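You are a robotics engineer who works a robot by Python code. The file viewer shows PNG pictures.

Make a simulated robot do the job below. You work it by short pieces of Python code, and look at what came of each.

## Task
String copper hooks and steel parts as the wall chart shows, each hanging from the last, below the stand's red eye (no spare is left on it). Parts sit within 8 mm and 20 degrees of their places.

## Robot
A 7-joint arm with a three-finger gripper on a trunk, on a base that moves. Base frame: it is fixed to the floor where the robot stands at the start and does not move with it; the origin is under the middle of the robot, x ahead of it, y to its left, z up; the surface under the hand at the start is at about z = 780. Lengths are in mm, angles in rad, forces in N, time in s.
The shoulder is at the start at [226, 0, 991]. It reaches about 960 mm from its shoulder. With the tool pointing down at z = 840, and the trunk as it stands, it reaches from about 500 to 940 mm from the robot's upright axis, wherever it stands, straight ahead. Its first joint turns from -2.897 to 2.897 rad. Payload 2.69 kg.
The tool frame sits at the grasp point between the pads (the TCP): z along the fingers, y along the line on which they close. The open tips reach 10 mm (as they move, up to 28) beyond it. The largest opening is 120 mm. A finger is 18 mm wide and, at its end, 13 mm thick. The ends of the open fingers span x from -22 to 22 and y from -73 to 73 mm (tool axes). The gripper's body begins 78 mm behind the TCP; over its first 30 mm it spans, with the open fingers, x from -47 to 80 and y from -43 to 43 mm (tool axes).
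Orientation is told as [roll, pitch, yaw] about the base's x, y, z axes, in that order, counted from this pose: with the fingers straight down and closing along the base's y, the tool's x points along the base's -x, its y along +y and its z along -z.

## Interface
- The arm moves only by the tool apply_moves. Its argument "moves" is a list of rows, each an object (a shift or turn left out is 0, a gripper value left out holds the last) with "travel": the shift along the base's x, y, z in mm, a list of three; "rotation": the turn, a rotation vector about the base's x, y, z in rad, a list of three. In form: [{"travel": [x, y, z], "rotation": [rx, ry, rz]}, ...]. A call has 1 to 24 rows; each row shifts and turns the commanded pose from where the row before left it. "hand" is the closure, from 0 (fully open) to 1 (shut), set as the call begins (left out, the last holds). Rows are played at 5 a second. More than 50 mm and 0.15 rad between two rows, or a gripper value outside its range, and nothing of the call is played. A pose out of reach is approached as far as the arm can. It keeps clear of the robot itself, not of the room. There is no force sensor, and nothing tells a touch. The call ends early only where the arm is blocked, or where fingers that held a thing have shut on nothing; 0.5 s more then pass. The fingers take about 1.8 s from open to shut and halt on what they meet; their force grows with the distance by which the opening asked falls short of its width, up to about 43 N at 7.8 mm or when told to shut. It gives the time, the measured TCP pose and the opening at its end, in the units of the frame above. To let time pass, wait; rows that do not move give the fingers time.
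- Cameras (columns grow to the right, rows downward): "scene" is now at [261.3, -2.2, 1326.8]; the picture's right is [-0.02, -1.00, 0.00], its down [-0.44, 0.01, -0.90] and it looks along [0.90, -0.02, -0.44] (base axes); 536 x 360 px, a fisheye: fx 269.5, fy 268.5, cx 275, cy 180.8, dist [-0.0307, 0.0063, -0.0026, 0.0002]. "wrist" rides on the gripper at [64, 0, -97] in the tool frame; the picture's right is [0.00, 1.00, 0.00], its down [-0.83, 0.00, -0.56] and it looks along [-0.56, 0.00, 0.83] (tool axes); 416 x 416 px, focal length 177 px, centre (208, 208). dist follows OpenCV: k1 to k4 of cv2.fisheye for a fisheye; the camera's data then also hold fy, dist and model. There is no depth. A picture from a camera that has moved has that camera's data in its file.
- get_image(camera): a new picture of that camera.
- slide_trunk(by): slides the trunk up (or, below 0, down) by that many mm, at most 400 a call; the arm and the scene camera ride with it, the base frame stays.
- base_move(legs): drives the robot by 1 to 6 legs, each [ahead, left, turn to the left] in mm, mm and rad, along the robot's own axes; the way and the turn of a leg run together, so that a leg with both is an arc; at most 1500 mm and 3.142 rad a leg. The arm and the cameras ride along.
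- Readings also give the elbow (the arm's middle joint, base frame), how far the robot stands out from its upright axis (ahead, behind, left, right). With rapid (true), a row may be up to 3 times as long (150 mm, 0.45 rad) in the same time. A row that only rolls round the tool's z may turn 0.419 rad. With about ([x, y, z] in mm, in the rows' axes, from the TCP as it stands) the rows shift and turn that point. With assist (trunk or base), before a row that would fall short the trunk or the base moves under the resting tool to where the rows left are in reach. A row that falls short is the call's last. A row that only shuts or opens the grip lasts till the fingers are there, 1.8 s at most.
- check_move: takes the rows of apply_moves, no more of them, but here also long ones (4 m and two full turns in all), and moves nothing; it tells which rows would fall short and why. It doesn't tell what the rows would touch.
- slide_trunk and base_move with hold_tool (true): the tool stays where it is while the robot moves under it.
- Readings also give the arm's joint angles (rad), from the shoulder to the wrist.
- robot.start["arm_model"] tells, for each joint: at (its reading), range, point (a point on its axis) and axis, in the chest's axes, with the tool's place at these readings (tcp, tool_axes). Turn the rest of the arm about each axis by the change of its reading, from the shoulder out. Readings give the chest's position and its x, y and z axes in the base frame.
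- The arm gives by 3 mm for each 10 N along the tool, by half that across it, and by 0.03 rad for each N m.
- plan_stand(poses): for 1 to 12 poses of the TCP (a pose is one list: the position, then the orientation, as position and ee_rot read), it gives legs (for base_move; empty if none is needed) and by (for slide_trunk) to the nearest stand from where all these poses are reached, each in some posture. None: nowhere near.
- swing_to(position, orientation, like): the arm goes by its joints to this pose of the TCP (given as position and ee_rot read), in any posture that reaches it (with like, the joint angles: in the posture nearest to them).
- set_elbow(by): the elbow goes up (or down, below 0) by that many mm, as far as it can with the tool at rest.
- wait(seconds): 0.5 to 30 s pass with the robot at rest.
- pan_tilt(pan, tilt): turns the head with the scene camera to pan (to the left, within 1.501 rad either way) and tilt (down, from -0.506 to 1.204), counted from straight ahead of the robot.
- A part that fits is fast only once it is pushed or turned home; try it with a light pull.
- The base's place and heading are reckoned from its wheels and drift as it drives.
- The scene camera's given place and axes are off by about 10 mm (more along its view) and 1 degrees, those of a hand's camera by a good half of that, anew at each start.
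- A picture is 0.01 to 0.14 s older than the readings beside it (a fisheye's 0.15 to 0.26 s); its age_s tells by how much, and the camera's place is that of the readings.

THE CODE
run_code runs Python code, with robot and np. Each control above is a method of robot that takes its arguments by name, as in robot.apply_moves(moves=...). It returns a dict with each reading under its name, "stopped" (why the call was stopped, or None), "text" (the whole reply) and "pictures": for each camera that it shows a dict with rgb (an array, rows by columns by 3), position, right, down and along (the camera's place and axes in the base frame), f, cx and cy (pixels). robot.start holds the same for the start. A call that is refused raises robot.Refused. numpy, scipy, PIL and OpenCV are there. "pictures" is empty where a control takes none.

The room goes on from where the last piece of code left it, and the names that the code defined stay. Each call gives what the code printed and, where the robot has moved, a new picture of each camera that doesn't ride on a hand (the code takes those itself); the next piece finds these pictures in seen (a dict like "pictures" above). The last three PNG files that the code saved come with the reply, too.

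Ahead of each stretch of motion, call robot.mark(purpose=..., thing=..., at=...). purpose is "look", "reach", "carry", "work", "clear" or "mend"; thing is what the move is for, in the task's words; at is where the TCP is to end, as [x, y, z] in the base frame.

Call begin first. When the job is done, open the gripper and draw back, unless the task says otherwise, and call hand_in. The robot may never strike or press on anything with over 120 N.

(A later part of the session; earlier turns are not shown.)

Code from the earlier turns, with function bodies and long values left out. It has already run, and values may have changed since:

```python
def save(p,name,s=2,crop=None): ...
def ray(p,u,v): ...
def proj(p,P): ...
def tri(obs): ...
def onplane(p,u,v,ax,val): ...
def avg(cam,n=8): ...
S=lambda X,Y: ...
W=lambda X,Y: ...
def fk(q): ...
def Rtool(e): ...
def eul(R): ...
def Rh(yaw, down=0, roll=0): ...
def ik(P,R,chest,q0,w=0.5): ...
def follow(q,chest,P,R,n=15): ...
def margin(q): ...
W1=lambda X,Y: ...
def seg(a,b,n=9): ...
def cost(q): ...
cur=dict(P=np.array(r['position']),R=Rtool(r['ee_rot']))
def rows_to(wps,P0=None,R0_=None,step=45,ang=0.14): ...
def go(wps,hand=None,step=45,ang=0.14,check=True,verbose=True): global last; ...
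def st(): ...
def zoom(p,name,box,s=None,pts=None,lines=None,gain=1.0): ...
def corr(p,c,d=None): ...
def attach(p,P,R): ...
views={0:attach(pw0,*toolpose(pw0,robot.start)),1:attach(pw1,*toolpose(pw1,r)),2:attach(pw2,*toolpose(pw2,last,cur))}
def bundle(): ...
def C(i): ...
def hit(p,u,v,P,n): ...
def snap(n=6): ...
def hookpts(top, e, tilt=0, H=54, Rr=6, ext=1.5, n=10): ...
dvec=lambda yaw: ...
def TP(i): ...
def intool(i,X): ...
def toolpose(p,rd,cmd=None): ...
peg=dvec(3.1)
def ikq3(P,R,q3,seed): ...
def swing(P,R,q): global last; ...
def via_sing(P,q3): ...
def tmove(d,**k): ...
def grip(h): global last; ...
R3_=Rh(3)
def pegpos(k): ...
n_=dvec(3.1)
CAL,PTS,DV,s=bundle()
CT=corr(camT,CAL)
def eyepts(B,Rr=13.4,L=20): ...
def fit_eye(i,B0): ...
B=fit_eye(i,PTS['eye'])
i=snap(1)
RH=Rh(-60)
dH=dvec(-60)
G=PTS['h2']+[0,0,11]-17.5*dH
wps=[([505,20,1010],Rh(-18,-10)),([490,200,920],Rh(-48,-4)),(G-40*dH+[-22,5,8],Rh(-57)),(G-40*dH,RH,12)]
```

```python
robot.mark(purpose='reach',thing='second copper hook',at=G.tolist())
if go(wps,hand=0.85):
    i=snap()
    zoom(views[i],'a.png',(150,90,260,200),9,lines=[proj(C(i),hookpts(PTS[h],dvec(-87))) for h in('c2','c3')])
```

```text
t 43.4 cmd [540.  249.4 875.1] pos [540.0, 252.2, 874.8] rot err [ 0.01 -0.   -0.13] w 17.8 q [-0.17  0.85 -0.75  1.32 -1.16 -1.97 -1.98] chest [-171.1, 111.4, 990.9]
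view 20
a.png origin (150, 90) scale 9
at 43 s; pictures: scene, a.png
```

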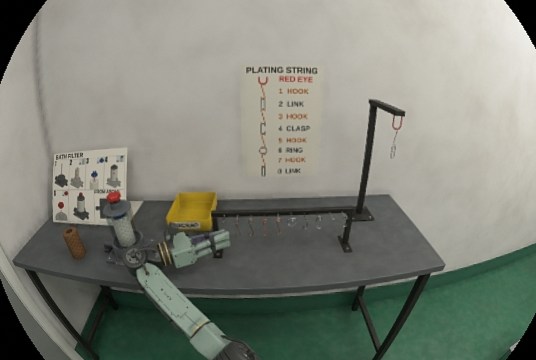

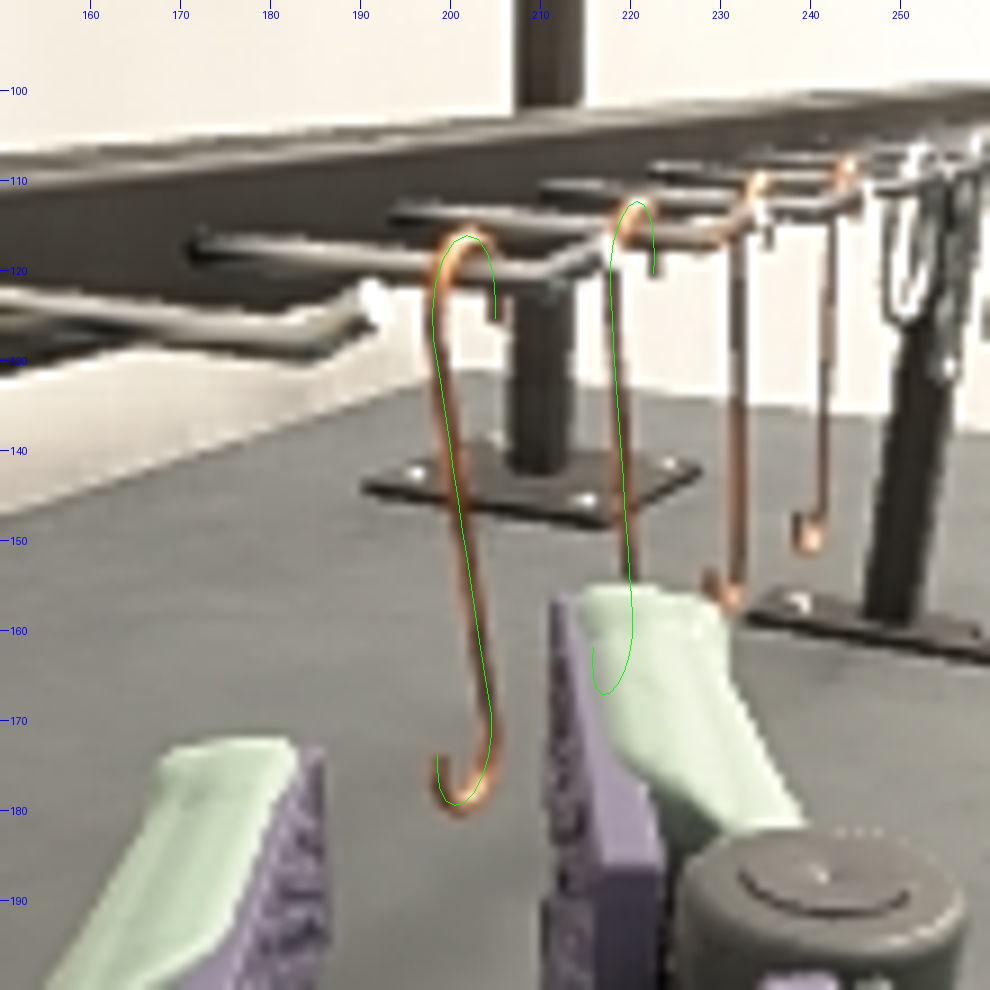

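```python
print(intool(20,PTS['h2']),intool(20,PTS['c2']))
G2=G+RH@[-1.0,-0.7,0.5]
go([(G2,RH)],step=12)
i=snap()
zoom(views[i],'a.png',(160,110,250,215),9,lines=[proj(C(i),hookpts(PTS[h],dvec(-87))) for h in('c2','c3')]);print(intool(i,PTS['h2']),intool(i,PTS['c2']))
```

```text
[-11.005   1.529  59.859] [42.839  1.67  61.378]
t 44.6 cmd [560.8 214.6 874.1] pos [559.4, 218.5, 872.1] rot err [-0.04  0.03  0.22] w 17.8 q [-0.18  0.79 -0.61  1.33 -1.24 -1.84 -2.  ] chest [-171.3, 112.2, 991.2]
view 21
a.png origin (160, 110) scale 9
[-9.041  2.064 19.579] [44.804  2.305 21.064]
at 45 s; pictures: scene, a.png
```

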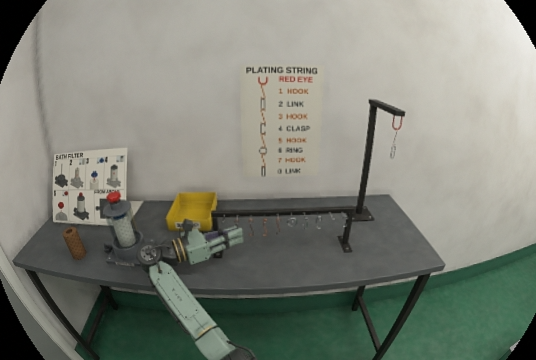

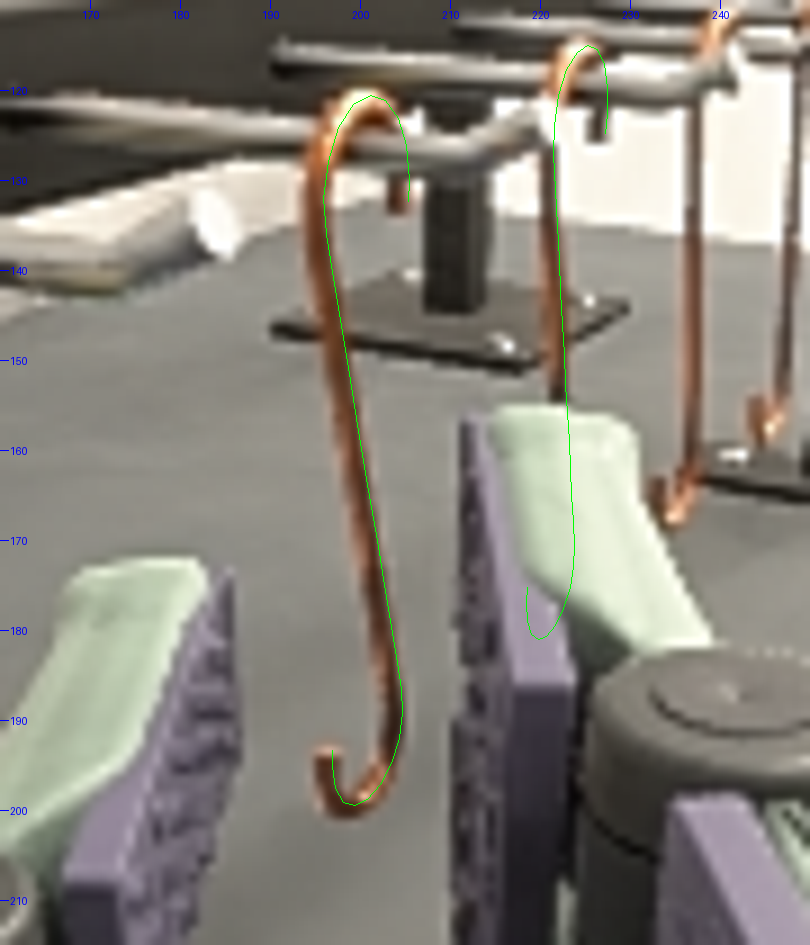

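```python
tmove([0.5,1.0,1.8],hand=1.0)
i=snap()
zoom(views[i],'a.png',(160,110,250,215),9,lines=[proj(C(i),hookpts(PTS[h],dvec(-87))) for h in('c3',)]);print(intool(i,PTS['h2']),intool(i,PTS['c2']))
```

```text
t 45.3 cmd [560.9 212.6 874.6] pos [560.4, 214.4, 873.8] rot err [-0.2   0.08  0.16] w 2.2 q [-0.17  0.79 -0.61  1.34 -1.24 -1.84 -2.  ] chest [-171.4, 112.1, 991.2]
view 22
a.png origin (160, 110) scale 9
[-9.792 -0.141 17.277] [44.051  0.103 18.834]
at 45 s; pictures: scene, a.png
```

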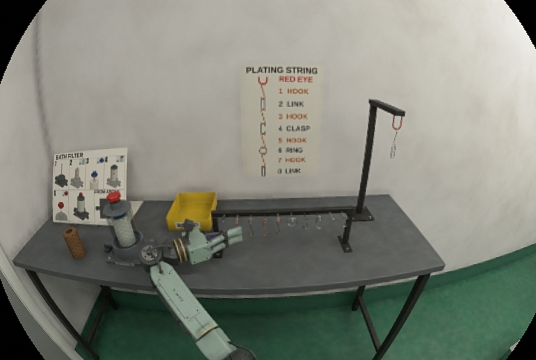

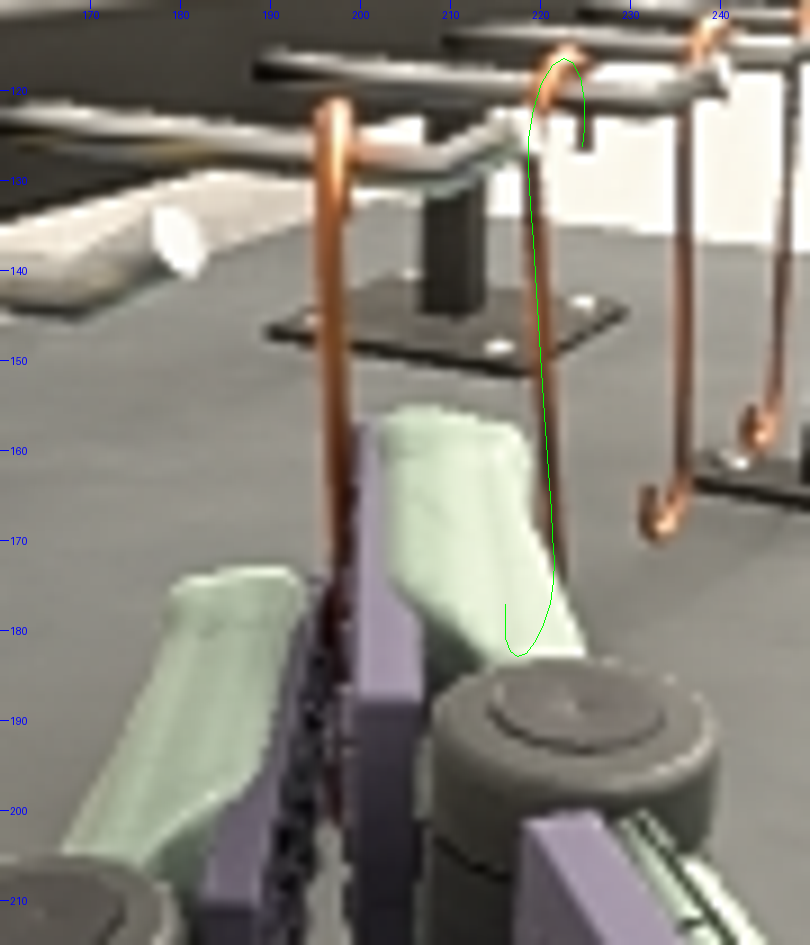

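```python
robot.mark(purpose='carry',thing='second copper hook',at=[617,-242,1033])
L1=cur['P']+[0,0.5,8]
if go([(L1,RH,4),(L1-22*peg,RH,8),(L1-45*peg+[0,0,4],RH,25),([495,160,935],Rh(-45,-5)),([515,-10,1000],Rh(-18,-5)),([565,-200,1040],R3_)]):
    i=snap();zoom(views[i],'b.png',(170,0,300,190),6)
```

```text
t 49.8 cmd [ 565. -200. 1040.] pos [560.5, -196.3, 1041.2] rot err [ 0.08 -0.14 -0.11] w 2.2 q [ 1.42  1.18 -1.07  1.76  1.06 -0.53 -3.  ] chest [-172.2, 113.3, 988.9]
view 23
b.png origin (170, 0) scale 6
at 50 s; pictures: scene, b.png
```

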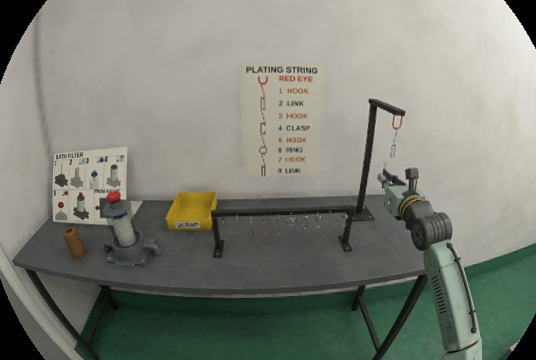

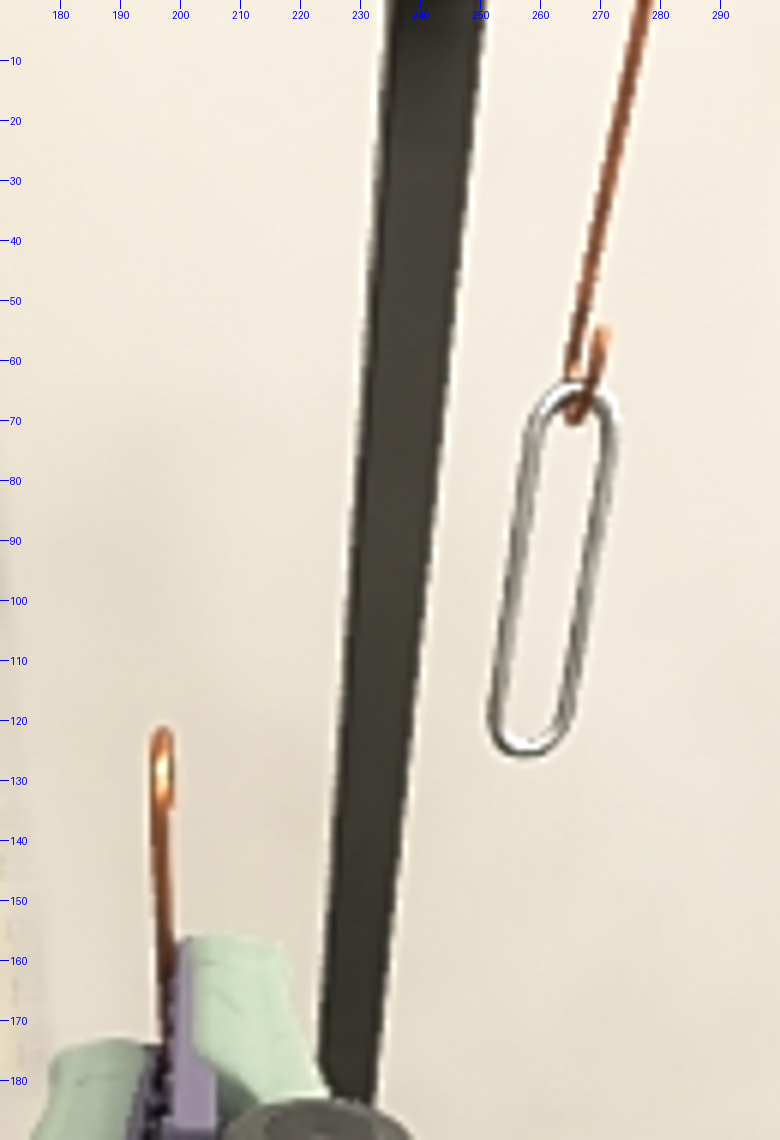

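```python
lb=hit(C(23),257.3,124.5,PTS['eye'],n_);print(lb,hit(C(23),266,64.8,PTS['eye'],n_))
lb=np.array([636,-241.8,1075.1])
T=lb-38*dvec(3)+[0,0,-29]-np.array([-1.5,2.5,1])
go([(T-18*dvec(3),R3_,20),(T,R3_,7)])
i=snap();zoom(views[i],'b.png',(160,60,240,170),10,pts=proj(C(i),[lb]));print(intool(i,lb))
```

```text
[ 635.513 -243.005 1077.278] [ 635.488 -242.557 1117.54 ]
t 51.6 cmd [ 599.6 -246.3 1045.1] pos [597.9, -246.5, 1045.5] rot err [0.04 0.02 0.06] w 2.2 q [ 1.46  1.78 -1.65  1.5   1.43  0.07 -2.79] chest [-172.4, 112.9, 992.0]
view 24
b.png origin (160, 60) scale 10
[29.049 -2.474 37.75 ]
at 52 s; pictures: scene, b.png
```

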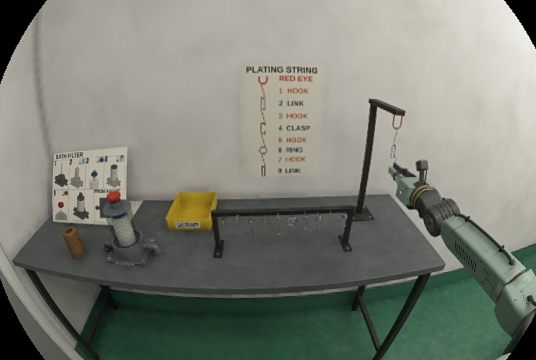

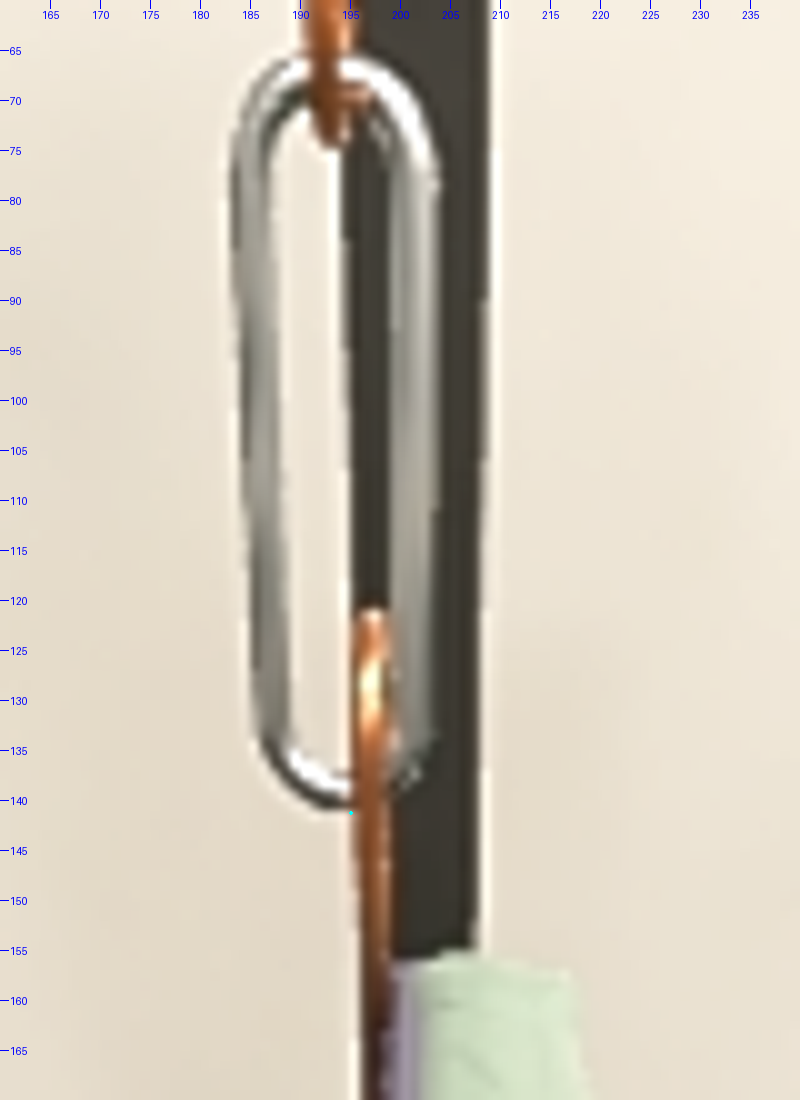

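```python
X,e=tri([(C(23),257.3,124.5),(C(24),194.4,139.2)]);X2,e2=tri([(C(23),266,64.8),(C(24),192.8,67.4)]);print(X,e,X2,e2,intool(24,X),intool(24,X2),onplane(CT,194.4,139.2,2,37))
tmove([1.9,-2.7,5],step=3)
i=snap();zoom(views[i],'b.png',(160,60,240,170),10,pts=proj(C(i),[X]));print(intool(i,X))
```

```text
[ 630.431 -241.989 1077.878] [0.1, 0.1] [ 632.113 -241.877 1117.024] [0.2, 0.2] [31.822 -2.584 32.177] [70.969 -2.655 33.831] [30.657 -2.879 37.   ]
t 52.5 cmd [ 604.4 -243.3 1047. ] pos [602.6, -241.2, 1047.7] rot err [0.07 0.07 0.06] w 2.2 q [ 1.45  1.74 -1.61  1.49  1.35  0.02 -2.75] chest [-171.6, 112.7, 992.1]
view 25
b.png origin (160, 60) scale 10
[30.229  1.575 26.925]
at 52 s; pictures: scene, b.png
```

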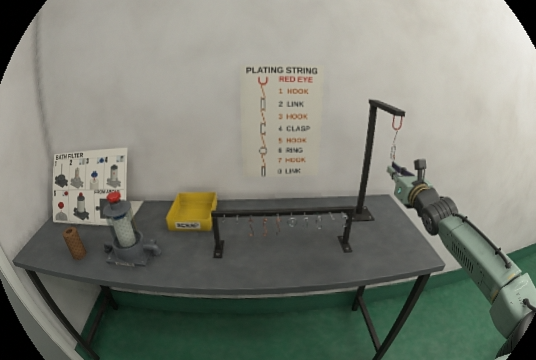

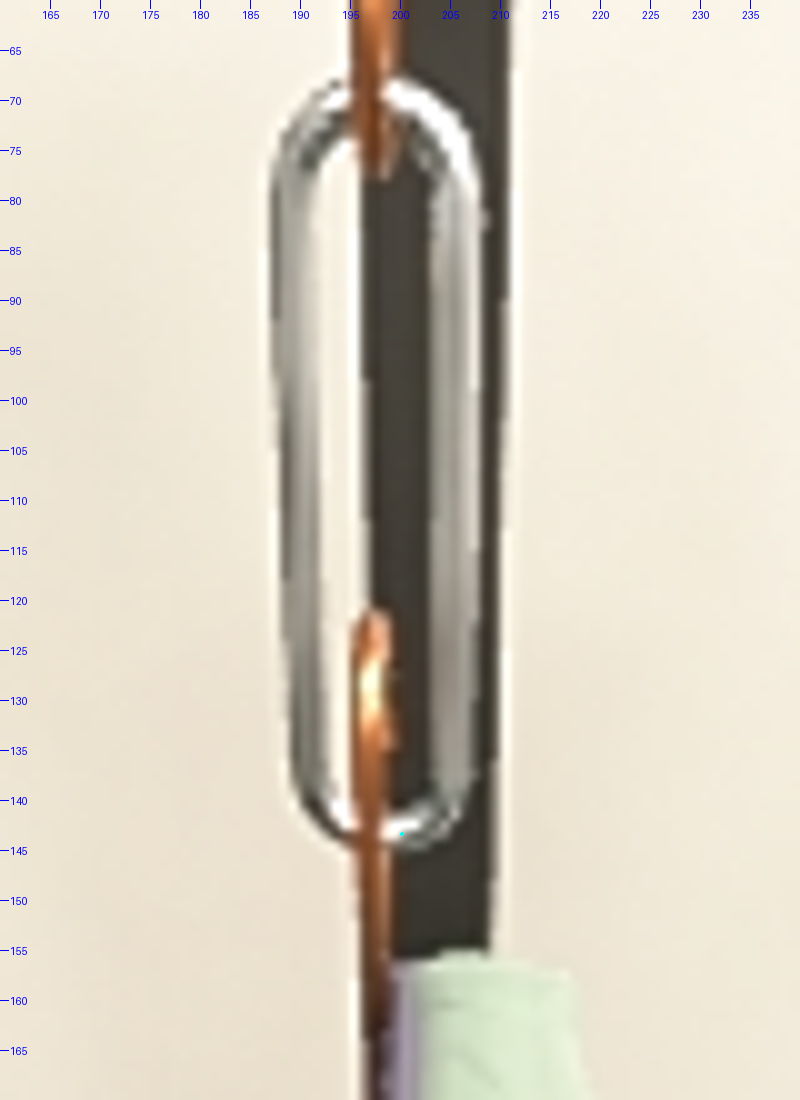

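```python
for z in (27,30,33): print(z,onplane(CT,197.3,69.8,2,z)-onplane(CT,198.2,143,2,z),onplane(CT,198.2,143,2,z),onplane(CT,205.3,105,2,z)-onplane(CT,189.9,105,2,z))
tmove([0.3,0,13],step=3.3)
i=snap();zoom(views[i],'b.png',(160,50,240,170),9,pts=proj(C(i),[lb]));print(intool(i,lb))
```

```text
27 [38.753 -0.022  0.   ] [30.475  0.265 27.   ] [0.168 9.245 0.   ]
30 [39.699 -0.022  0.   ] [29.757  0.127 30.   ] [0.172 9.471 0.   ]
33 [40.645 -0.023  0.   ] [29.038 -0.01  33.   ] [0.176 9.696 0.   ]
t 53.7 cmd [ 617.4 -242.7 1047.3] pos [616.0, -242.0, 1046.2] rot err [ 0.14  0.07 -0.11] w 2.2 q [ 1.41  1.74 -1.62  1.45  1.21  0.03 -2.6 ] chest [-171.6, 112.7, 992.1]
view 26
b.png origin (160, 50) scale 9
[28.376  0.691 19.791]
at 54 s; pictures: scene, b.png
```

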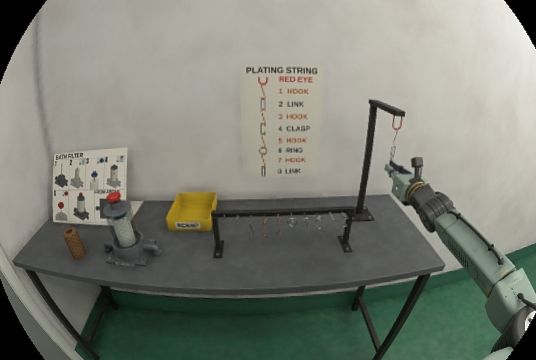

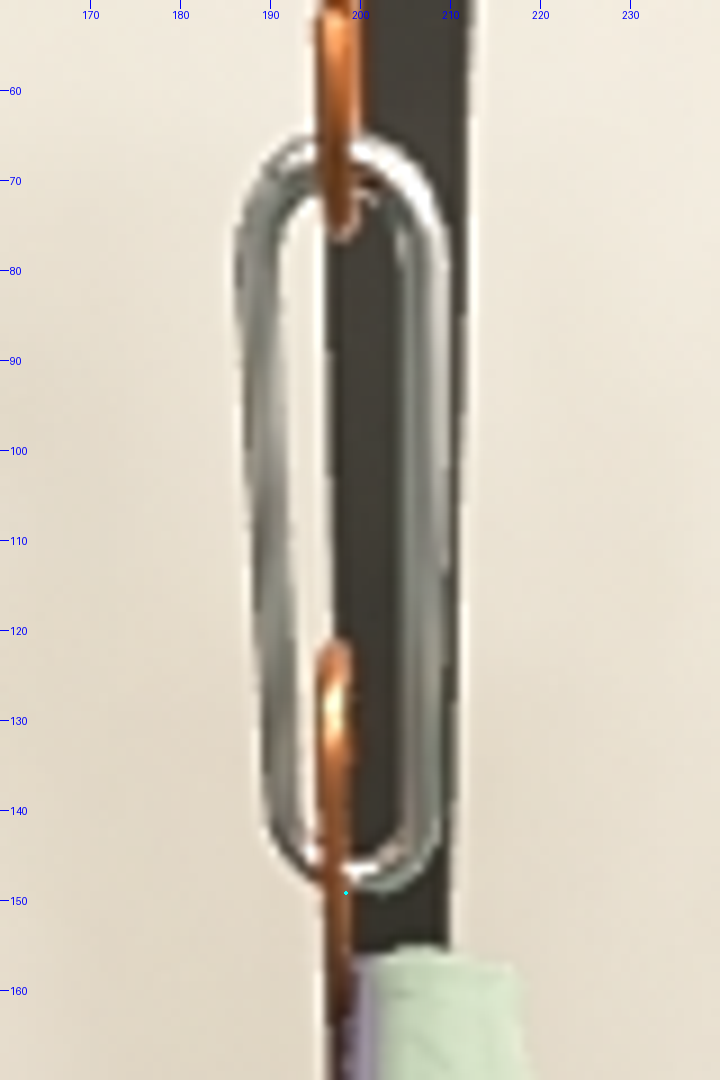

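```python
for z in (17,20): print(z,onplane(CT,197.5,67.5,2,z)-onplane(CT,199,147.3,2,z),onplane(CT,199,147.3,2,z))
tmove([-11.5,0.8,0],step=4)
i=snap();zoom(views[i],'b.png',(170,95,230,160),14)
```

```text
17 [39.092 -0.373  0.   ] [30.293  1.19  17.   ]
20 [40.13  -0.383  0.   ] [29.506  1.065 20.   ]
t 54.6 cmd [ 617.4 -243.4 1035.8] pos [616.9, -241.5, 1036.7] rot err [0.04 0.02 0.  ] w 2.2 q [ 1.41  1.7  -1.61  1.45  1.19  0.02 -2.62] chest [-171.5, 112.7, 992.1]
view 27
b.png origin (170, 95) scale 14
at 55 s; pictures: scene, b.png
```

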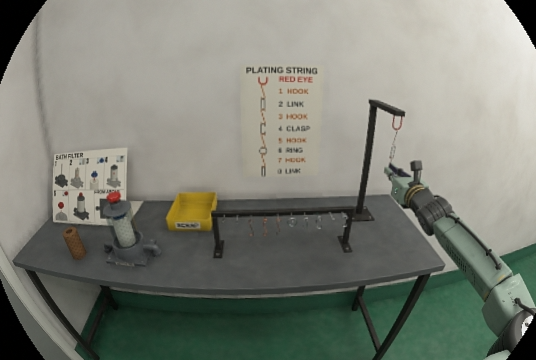

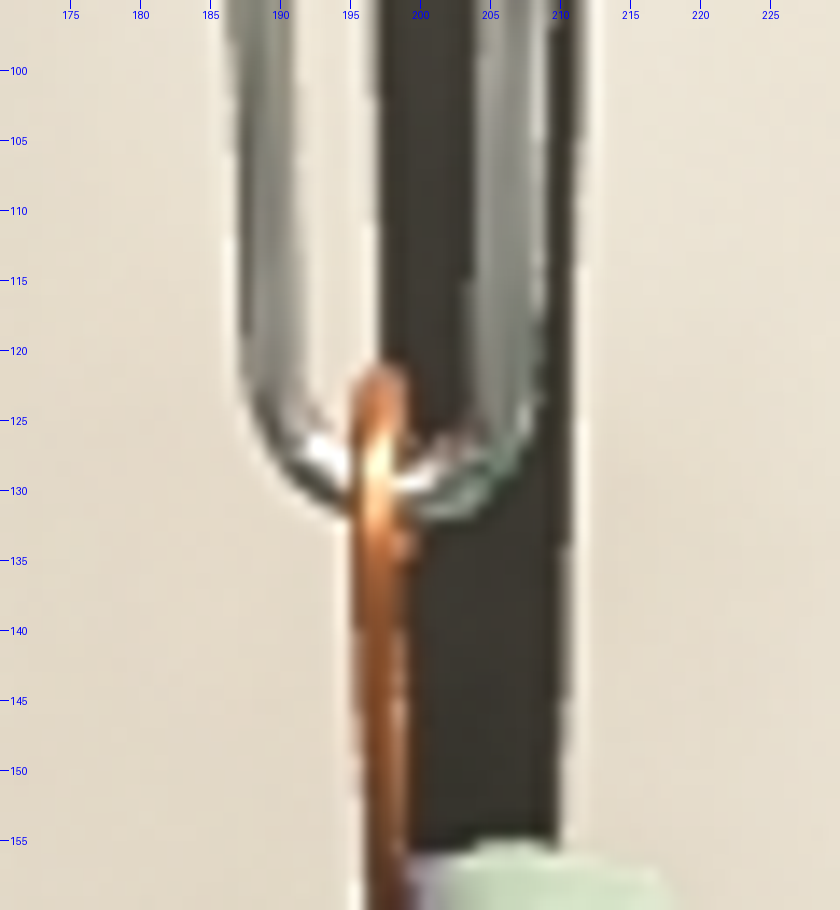

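```python
tmove([-1.6,0.2,0],verbose=False)
robot.mark(purpose='clear',thing='second copper hook',at=(cur['P']-40*dvec(3)).tolist())
grip(0.76)
go([(cur['P']-40*dvec(3),R3_,14)])
i=snap(1);zoom(views[i],'a.png',(150,20,250,215),5)
cl=np.array([580,-29.6,918.2])
PG=cl-60*dvec(3)+[0,-1.5,-25]-np.array([-1.2,3.5,0])
robot.mark(purpose='reach',thing='steel clasp',at=(PG+40*dvec(3)).tolist())
if go([([525,-125,960],R3_),(PG,R3_)]):
    i=snap();zoom(views[i],'b.png',(130,110,260,210),10)
```

```text
None
t 56.0 cmd [ 617.4 -243.6 1034.2] pos [616.3, -241.3, 1032.9] rot err [ 0.09 -0.13  0.06] w 28.9 q [ 1.41  1.69 -1.6   1.45  1.18  0.02 -2.62] chest [-171.5, 112.7, 992.1]
t 57.3 cmd [ 577.5 -245.7 1034.2] pos [576.2, -245.1, 1035.1] rot err [ 0.03 -0.16  0.06] w 28.9 q [ 1.53  1.66 -1.55  1.58  1.14 -0.02 -2.62] chest [-171.5, 112.7, 992.1]
view 28
a.png origin (150, 20) scale 5
t 59.1 cmd [521.3 -37.7 893.2] pos [520.9, -37.5, 891.7] rot err [ 0.04 -0.1   0.12] w 28.9 q [ 1.55  0.81 -1.44  2.15  0.28 -0.57 -2.56] chest [-171.7, 112.4, 991.5]
view 29
b.png origin (130, 110) scale 10
at 59 s; pictures: scene, a.png, b.png
```

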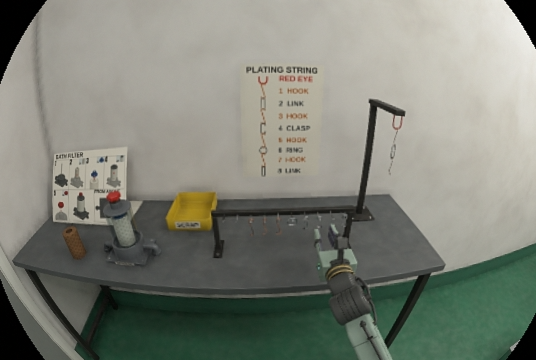

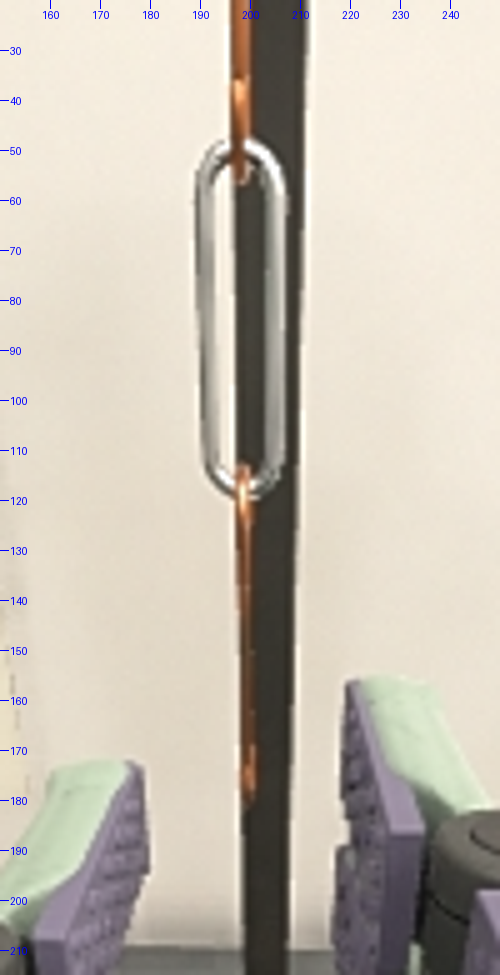

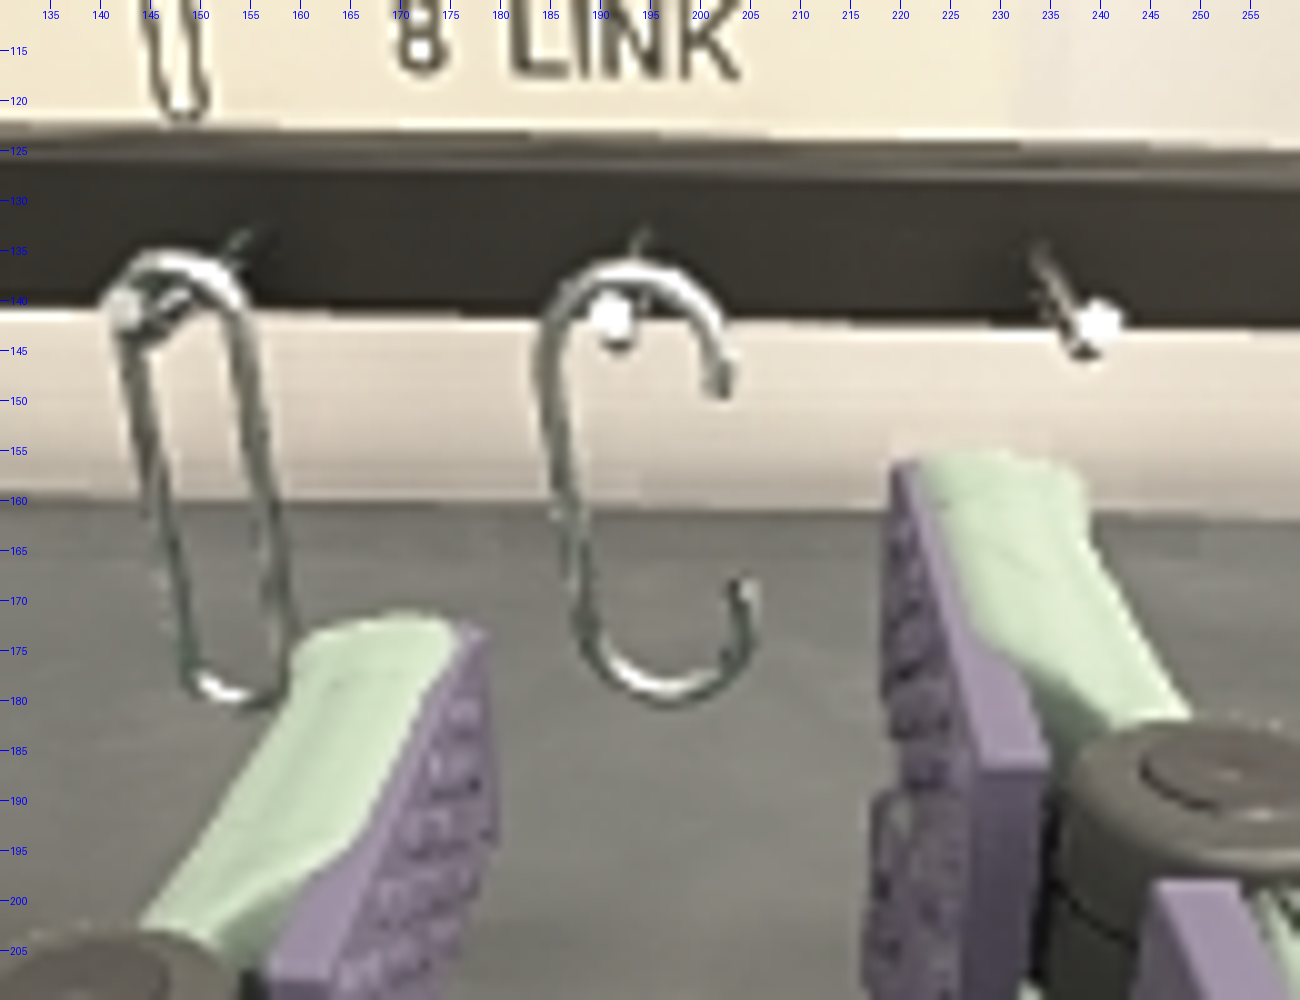

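```python
pl=np.array([582.6,-67,918])
a=intool(29,hit(C(29),193,137.3,pl,n_));b=intool(29,hit(C(29),196.7,179.3,pl,n_));print(a,b)
d=np.array([(a[0]+b[0])/2,a[1]+1.0,a[2]-19.5])
go([(cur['P']+cur['R']@(d-[0,0,20]),R3_,12),(cur['P']+cur['R']@d,R3_,7)])
i=snap();zoom(views[i],'b.png',(130,130,260,235),10)
```

```text
[27.052 -5.543 60.173] [-10.912  -3.091  60.133]
t 60.6 cmd [561.7 -31.1 901.3] pos [559.7, -29.0, 901.6] rot err [0.09 0.05 0.23] w 28.9 q [ 1.39  0.84 -1.34  2.05  0.26 -0.59 -2.54] chest [-171.6, 112.4, 991.6]
view 30
b.png origin (130, 130) scale 10
at 61 s; pictures: scene, b.png
```

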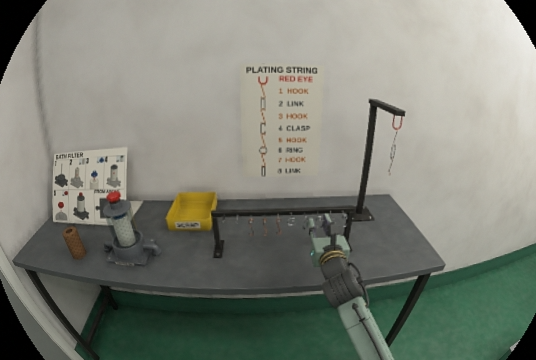

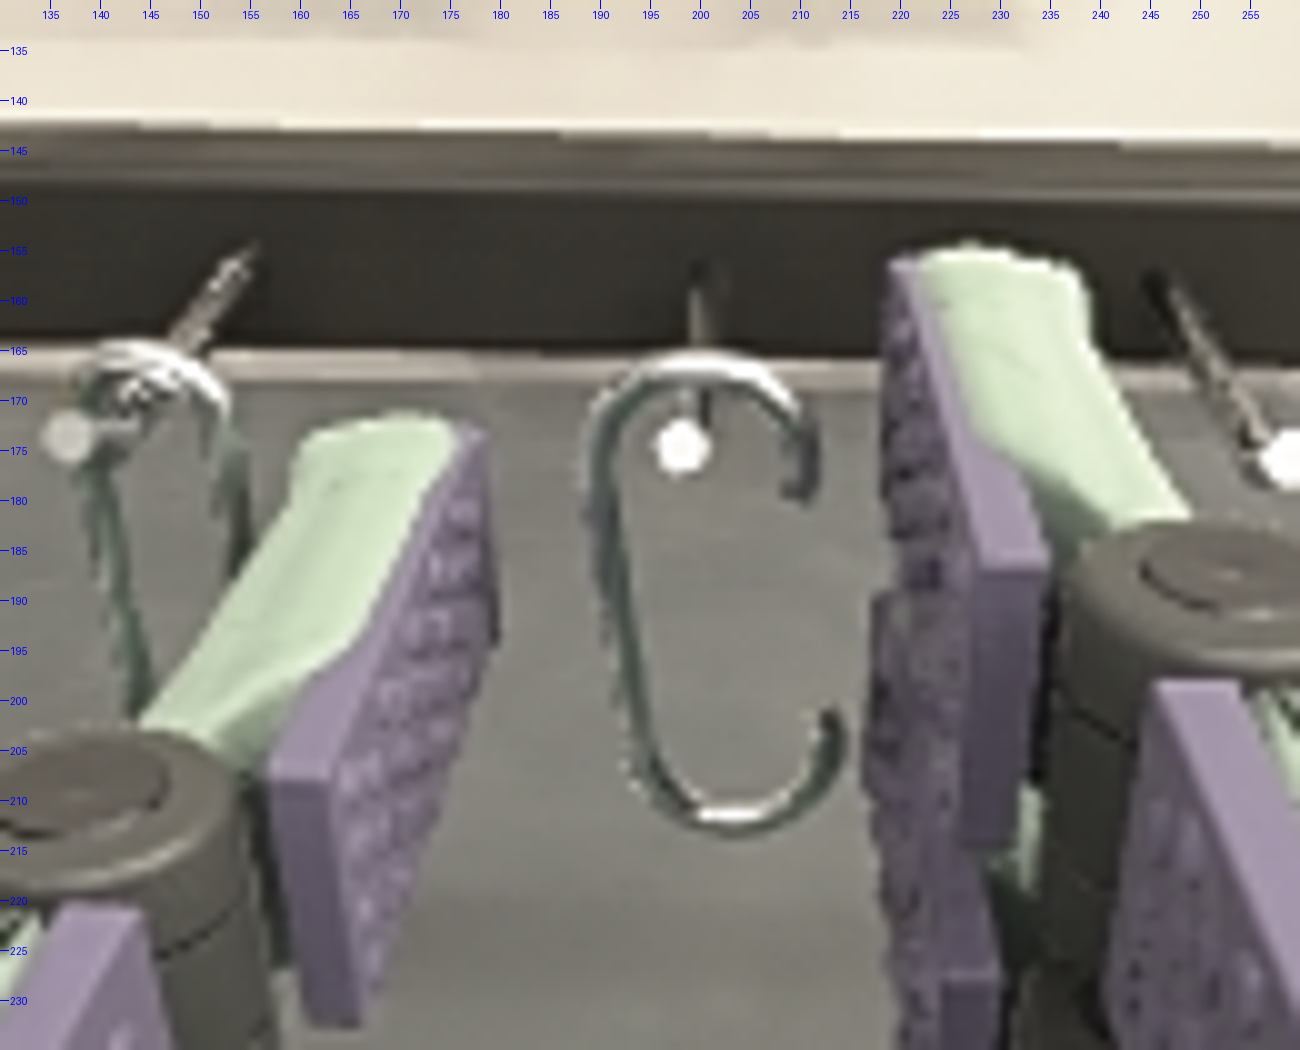

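```python
for z in (18,21): print(onplane(CT,199.5,167,2,z),onplane(CT,203,212.2,2,z))
print(intool(30,pl))
tmove([-0.8,1.2,0.5],hand=0.888)
i=snap();zoom(views[i],'b.png',(160,140,240,230),11);print(intool(i,pl))
```

```text
[17.154  1.358 18.   ] [-19.647   3.799  18.   ]
[16.028  1.238 21.   ] [-21.742   3.744  21.   ]
[15.64  39.008 20.033]
t 61.3 cmd [562.2 -32.2 900.5] pos [561.3, -32.0, 899.6] rot err [0.04 0.02 0.12] w 17.2 q [ 1.39  0.84 -1.34  2.04  0.26 -0.58 -2.54] chest [-171.6, 112.4, 991.6]
view 31
b.png origin (160, 140) scale 11
[18.046 36.91  19.236]
at 61 s; pictures: scene, b.png
```

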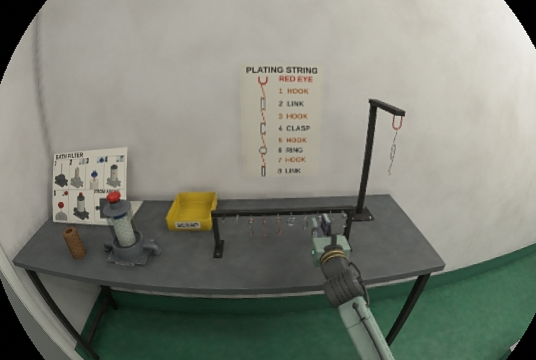

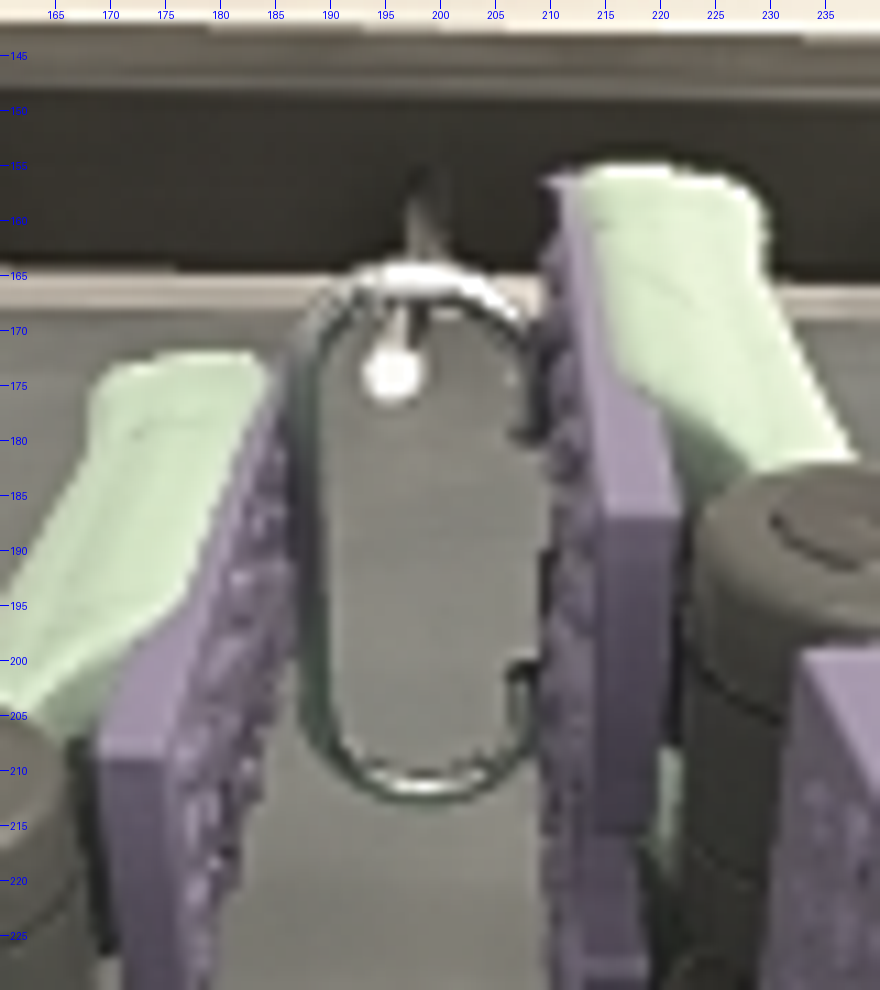

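```python
robot.mark(purpose='carry',thing='steel clasp',at=[616,-242,1009])
L1=cur['P']+[0,0.8,10]
hb=np.array([635.5,-241.8,1024.3])
T=hb-38.5*dvec(3)+[0,0,16-17.6]-np.array([-1.2,1.8,0.5])
if go([(L1,R3_,5),(L1-22*peg,R3_,8),(L1-45*peg+[0,0,5],R3_,25),([535,-150,985],R3_),(T-25*dvec(3),R3_,35),(T,R3_,8)]):
    i=snap();zoom(views[i],'b.png',(160,70,240,220),7,pts=proj(C(i),[hb,hb-6*n_+[0,0,8.3]]));print(intool(i,hb))
```

```text
t 65.6 cmd [ 598.3 -245.6 1022.2] pos [596.0, -245.8, 1021.4] rot err [0.04 0.02 0.23] w 17.2 q [ 1.47  1.66 -1.58  1.52  1.02  0.01 -2.5 ] chest [-171.6, 112.4, 991.9]
view 32
b.png origin (160, 70) scale 7
[ 2.253 -1.723 38.894]
at 66 s; pictures: scene, b.png
```

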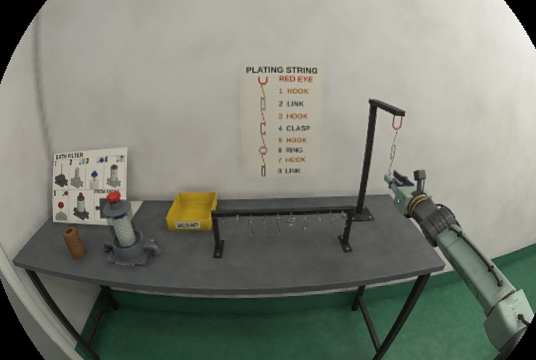

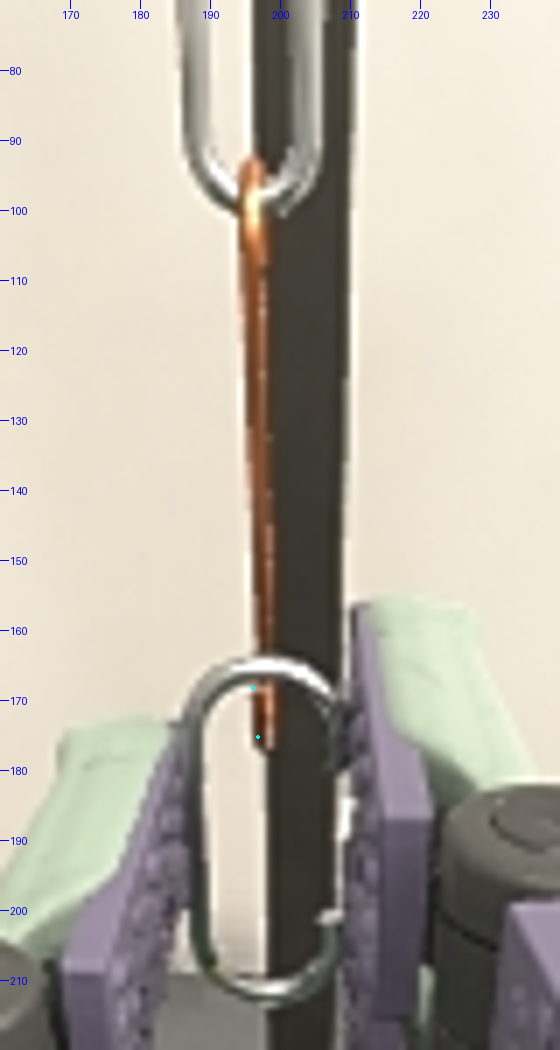

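```python
tmove([0,-0.8,19.0],step=4)
i=snap();zoom(views[i],'b.png',(160,80,240,220),7,pts=proj(C(i),[hb,hb-6*n_+[0,0,8.3]]));print(intool(i,hb))
```

```text
t 66.9 cmd [ 617.2 -243.8 1022.2] pos [614.3, -240.8, 1022.4] rot err [0.08 0.06 0.17] w 17.2 q [ 1.41  1.66 -1.59  1.46  1.01  0.01 -2.48] chest [-171.5, 112.4, 991.9]
view 33
b.png origin (160, 80) scale 7
[ 1.577  1.806 19.923]
at 67 s; pictures: scene, b.png
```

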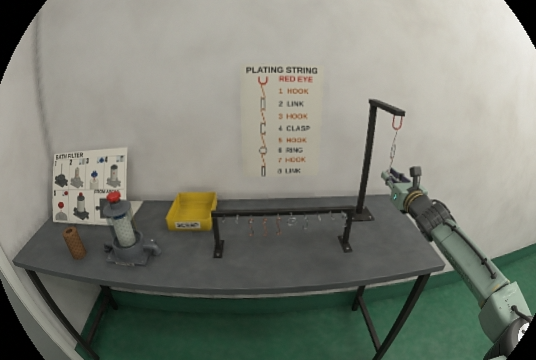

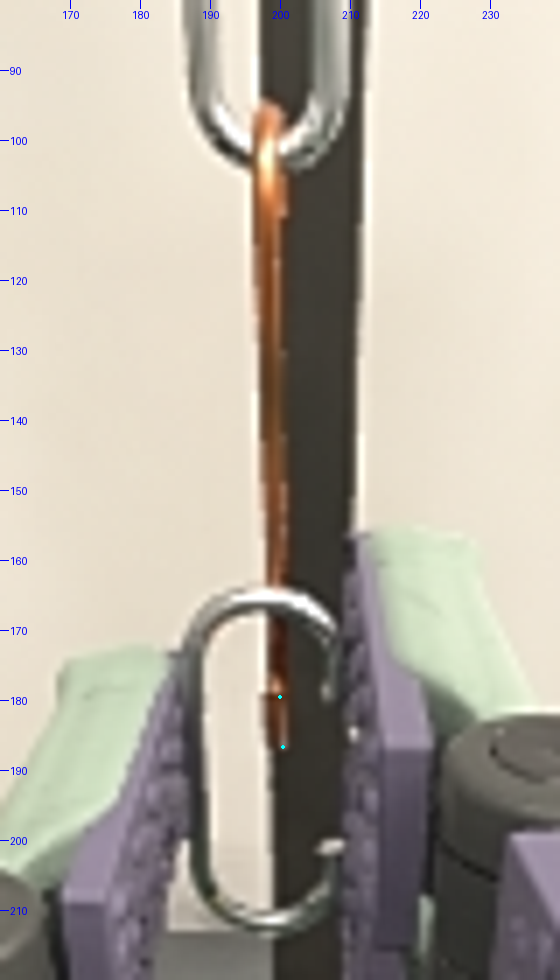

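```python
tmove([-13.7,0.8,0.5],step=4)
i=snap();zoom(views[i],'b.png',(170,135,230,200),14)
```

```text
t 68.1 cmd [ 617.7 -244.6 1008.5] pos [616.9, -241.0, 1010.0] rot err [ 0.1  -0.32  0.23] w 17.2 q [ 1.41  1.63 -1.58  1.46  0.99  0.02 -2.5 ] chest [-171.9, 112.5, 992.0]
view 34
b.png origin (170, 135) scale 14
at 68 s; pictures: scene, b.png
```

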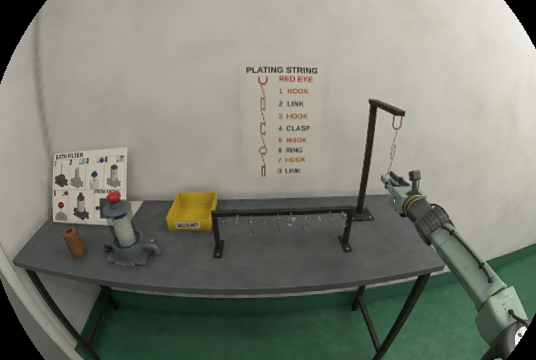

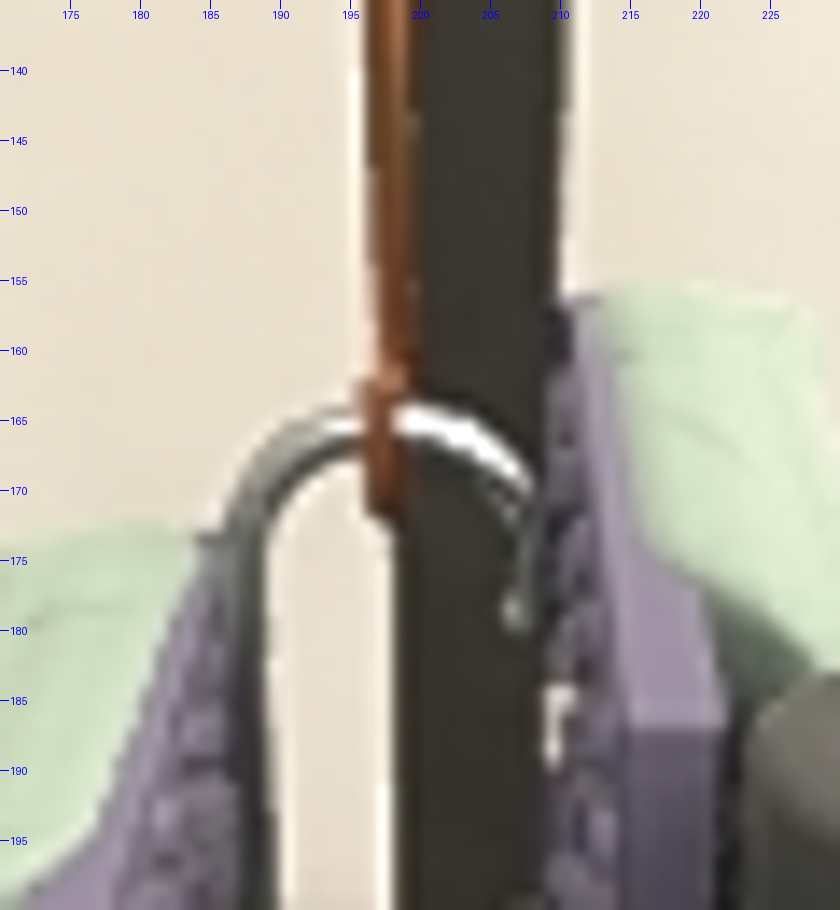

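```python
tmove([-0.9,0,0],verbose=False)
robot.mark(purpose='clear',thing='steel clasp',at=(cur['P']-40*dvec(3)).tolist())
grip(0.74)
go([(cur['P']-40*dvec(3),R3_,14)])
i=snap(1);zoom(views[i],'a.png',(150,60,250,215),6)
RH=Rh(-58);dH=dvec(-58)
G=(PTS['h3']+PTS['c3'])/2-17.8*dH;G[2]=874.5;print(G)
wps=[([505,-10,970],Rh(-18,-5)),([492,165,915],Rh(-46,-3)),(G-40*dH+[-22,5,5],Rh(-55)),(G-40*dH,RH,12)]
robot.mark(purpose='reach',thing='third copper hook',at=G.tolist())
if go(wps,hand=0.85):
    i=snap()
    zoom(views[i],'b.png',(100,90,260,200),8,lines=[proj(C(i),hookpts(PTS[h],dvec(-87))) for h in('c3','c4')]);print(intool(i,PTS['h3']),intool(i,PTS['c3']),intool(i,PTS['t1']))
```

```text
None
t 69.3 cmd [ 617.7 -244.6 1007.6] pos [615.9, -243.0, 1008.0] rot err [0.15 0.23 0.12] w 31.1 q [ 1.41  1.63 -1.6   1.46  0.99  0.02 -2.49] chest [-171.6, 112.4, 991.8]
t 70.5 cmd [ 577.8 -246.7 1007.6] pos [575.3, -245.5, 1008.2] rot err [0.12 0.18 0.17] w 31.1 q [ 1.53  1.61 -1.56  1.59  0.96 -0.01 -2.48] chest [-171.5, 112.5, 991.9]
view 35
a.png origin (150, 60) scale 6
[561.622 175.764 874.5  ]
t 73.9 cmd [540.4 209.7 874.5] pos [539.2, 212.2, 874.2] rot err [-0.04 -0.02 -0.01] w 18.1 q [-0.07  0.76 -0.74  1.46 -1.18 -1.89 -2.04] chest [-171.6, 112.4, 991.9]
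view 36
b.png origin (100, 90) scale 8
[-11.245   0.933  60.188] [43.268  0.731 60.813] [ 43.673 -24.139 -12.656]
at 74 s; pictures: scene, a.png, b.png
```

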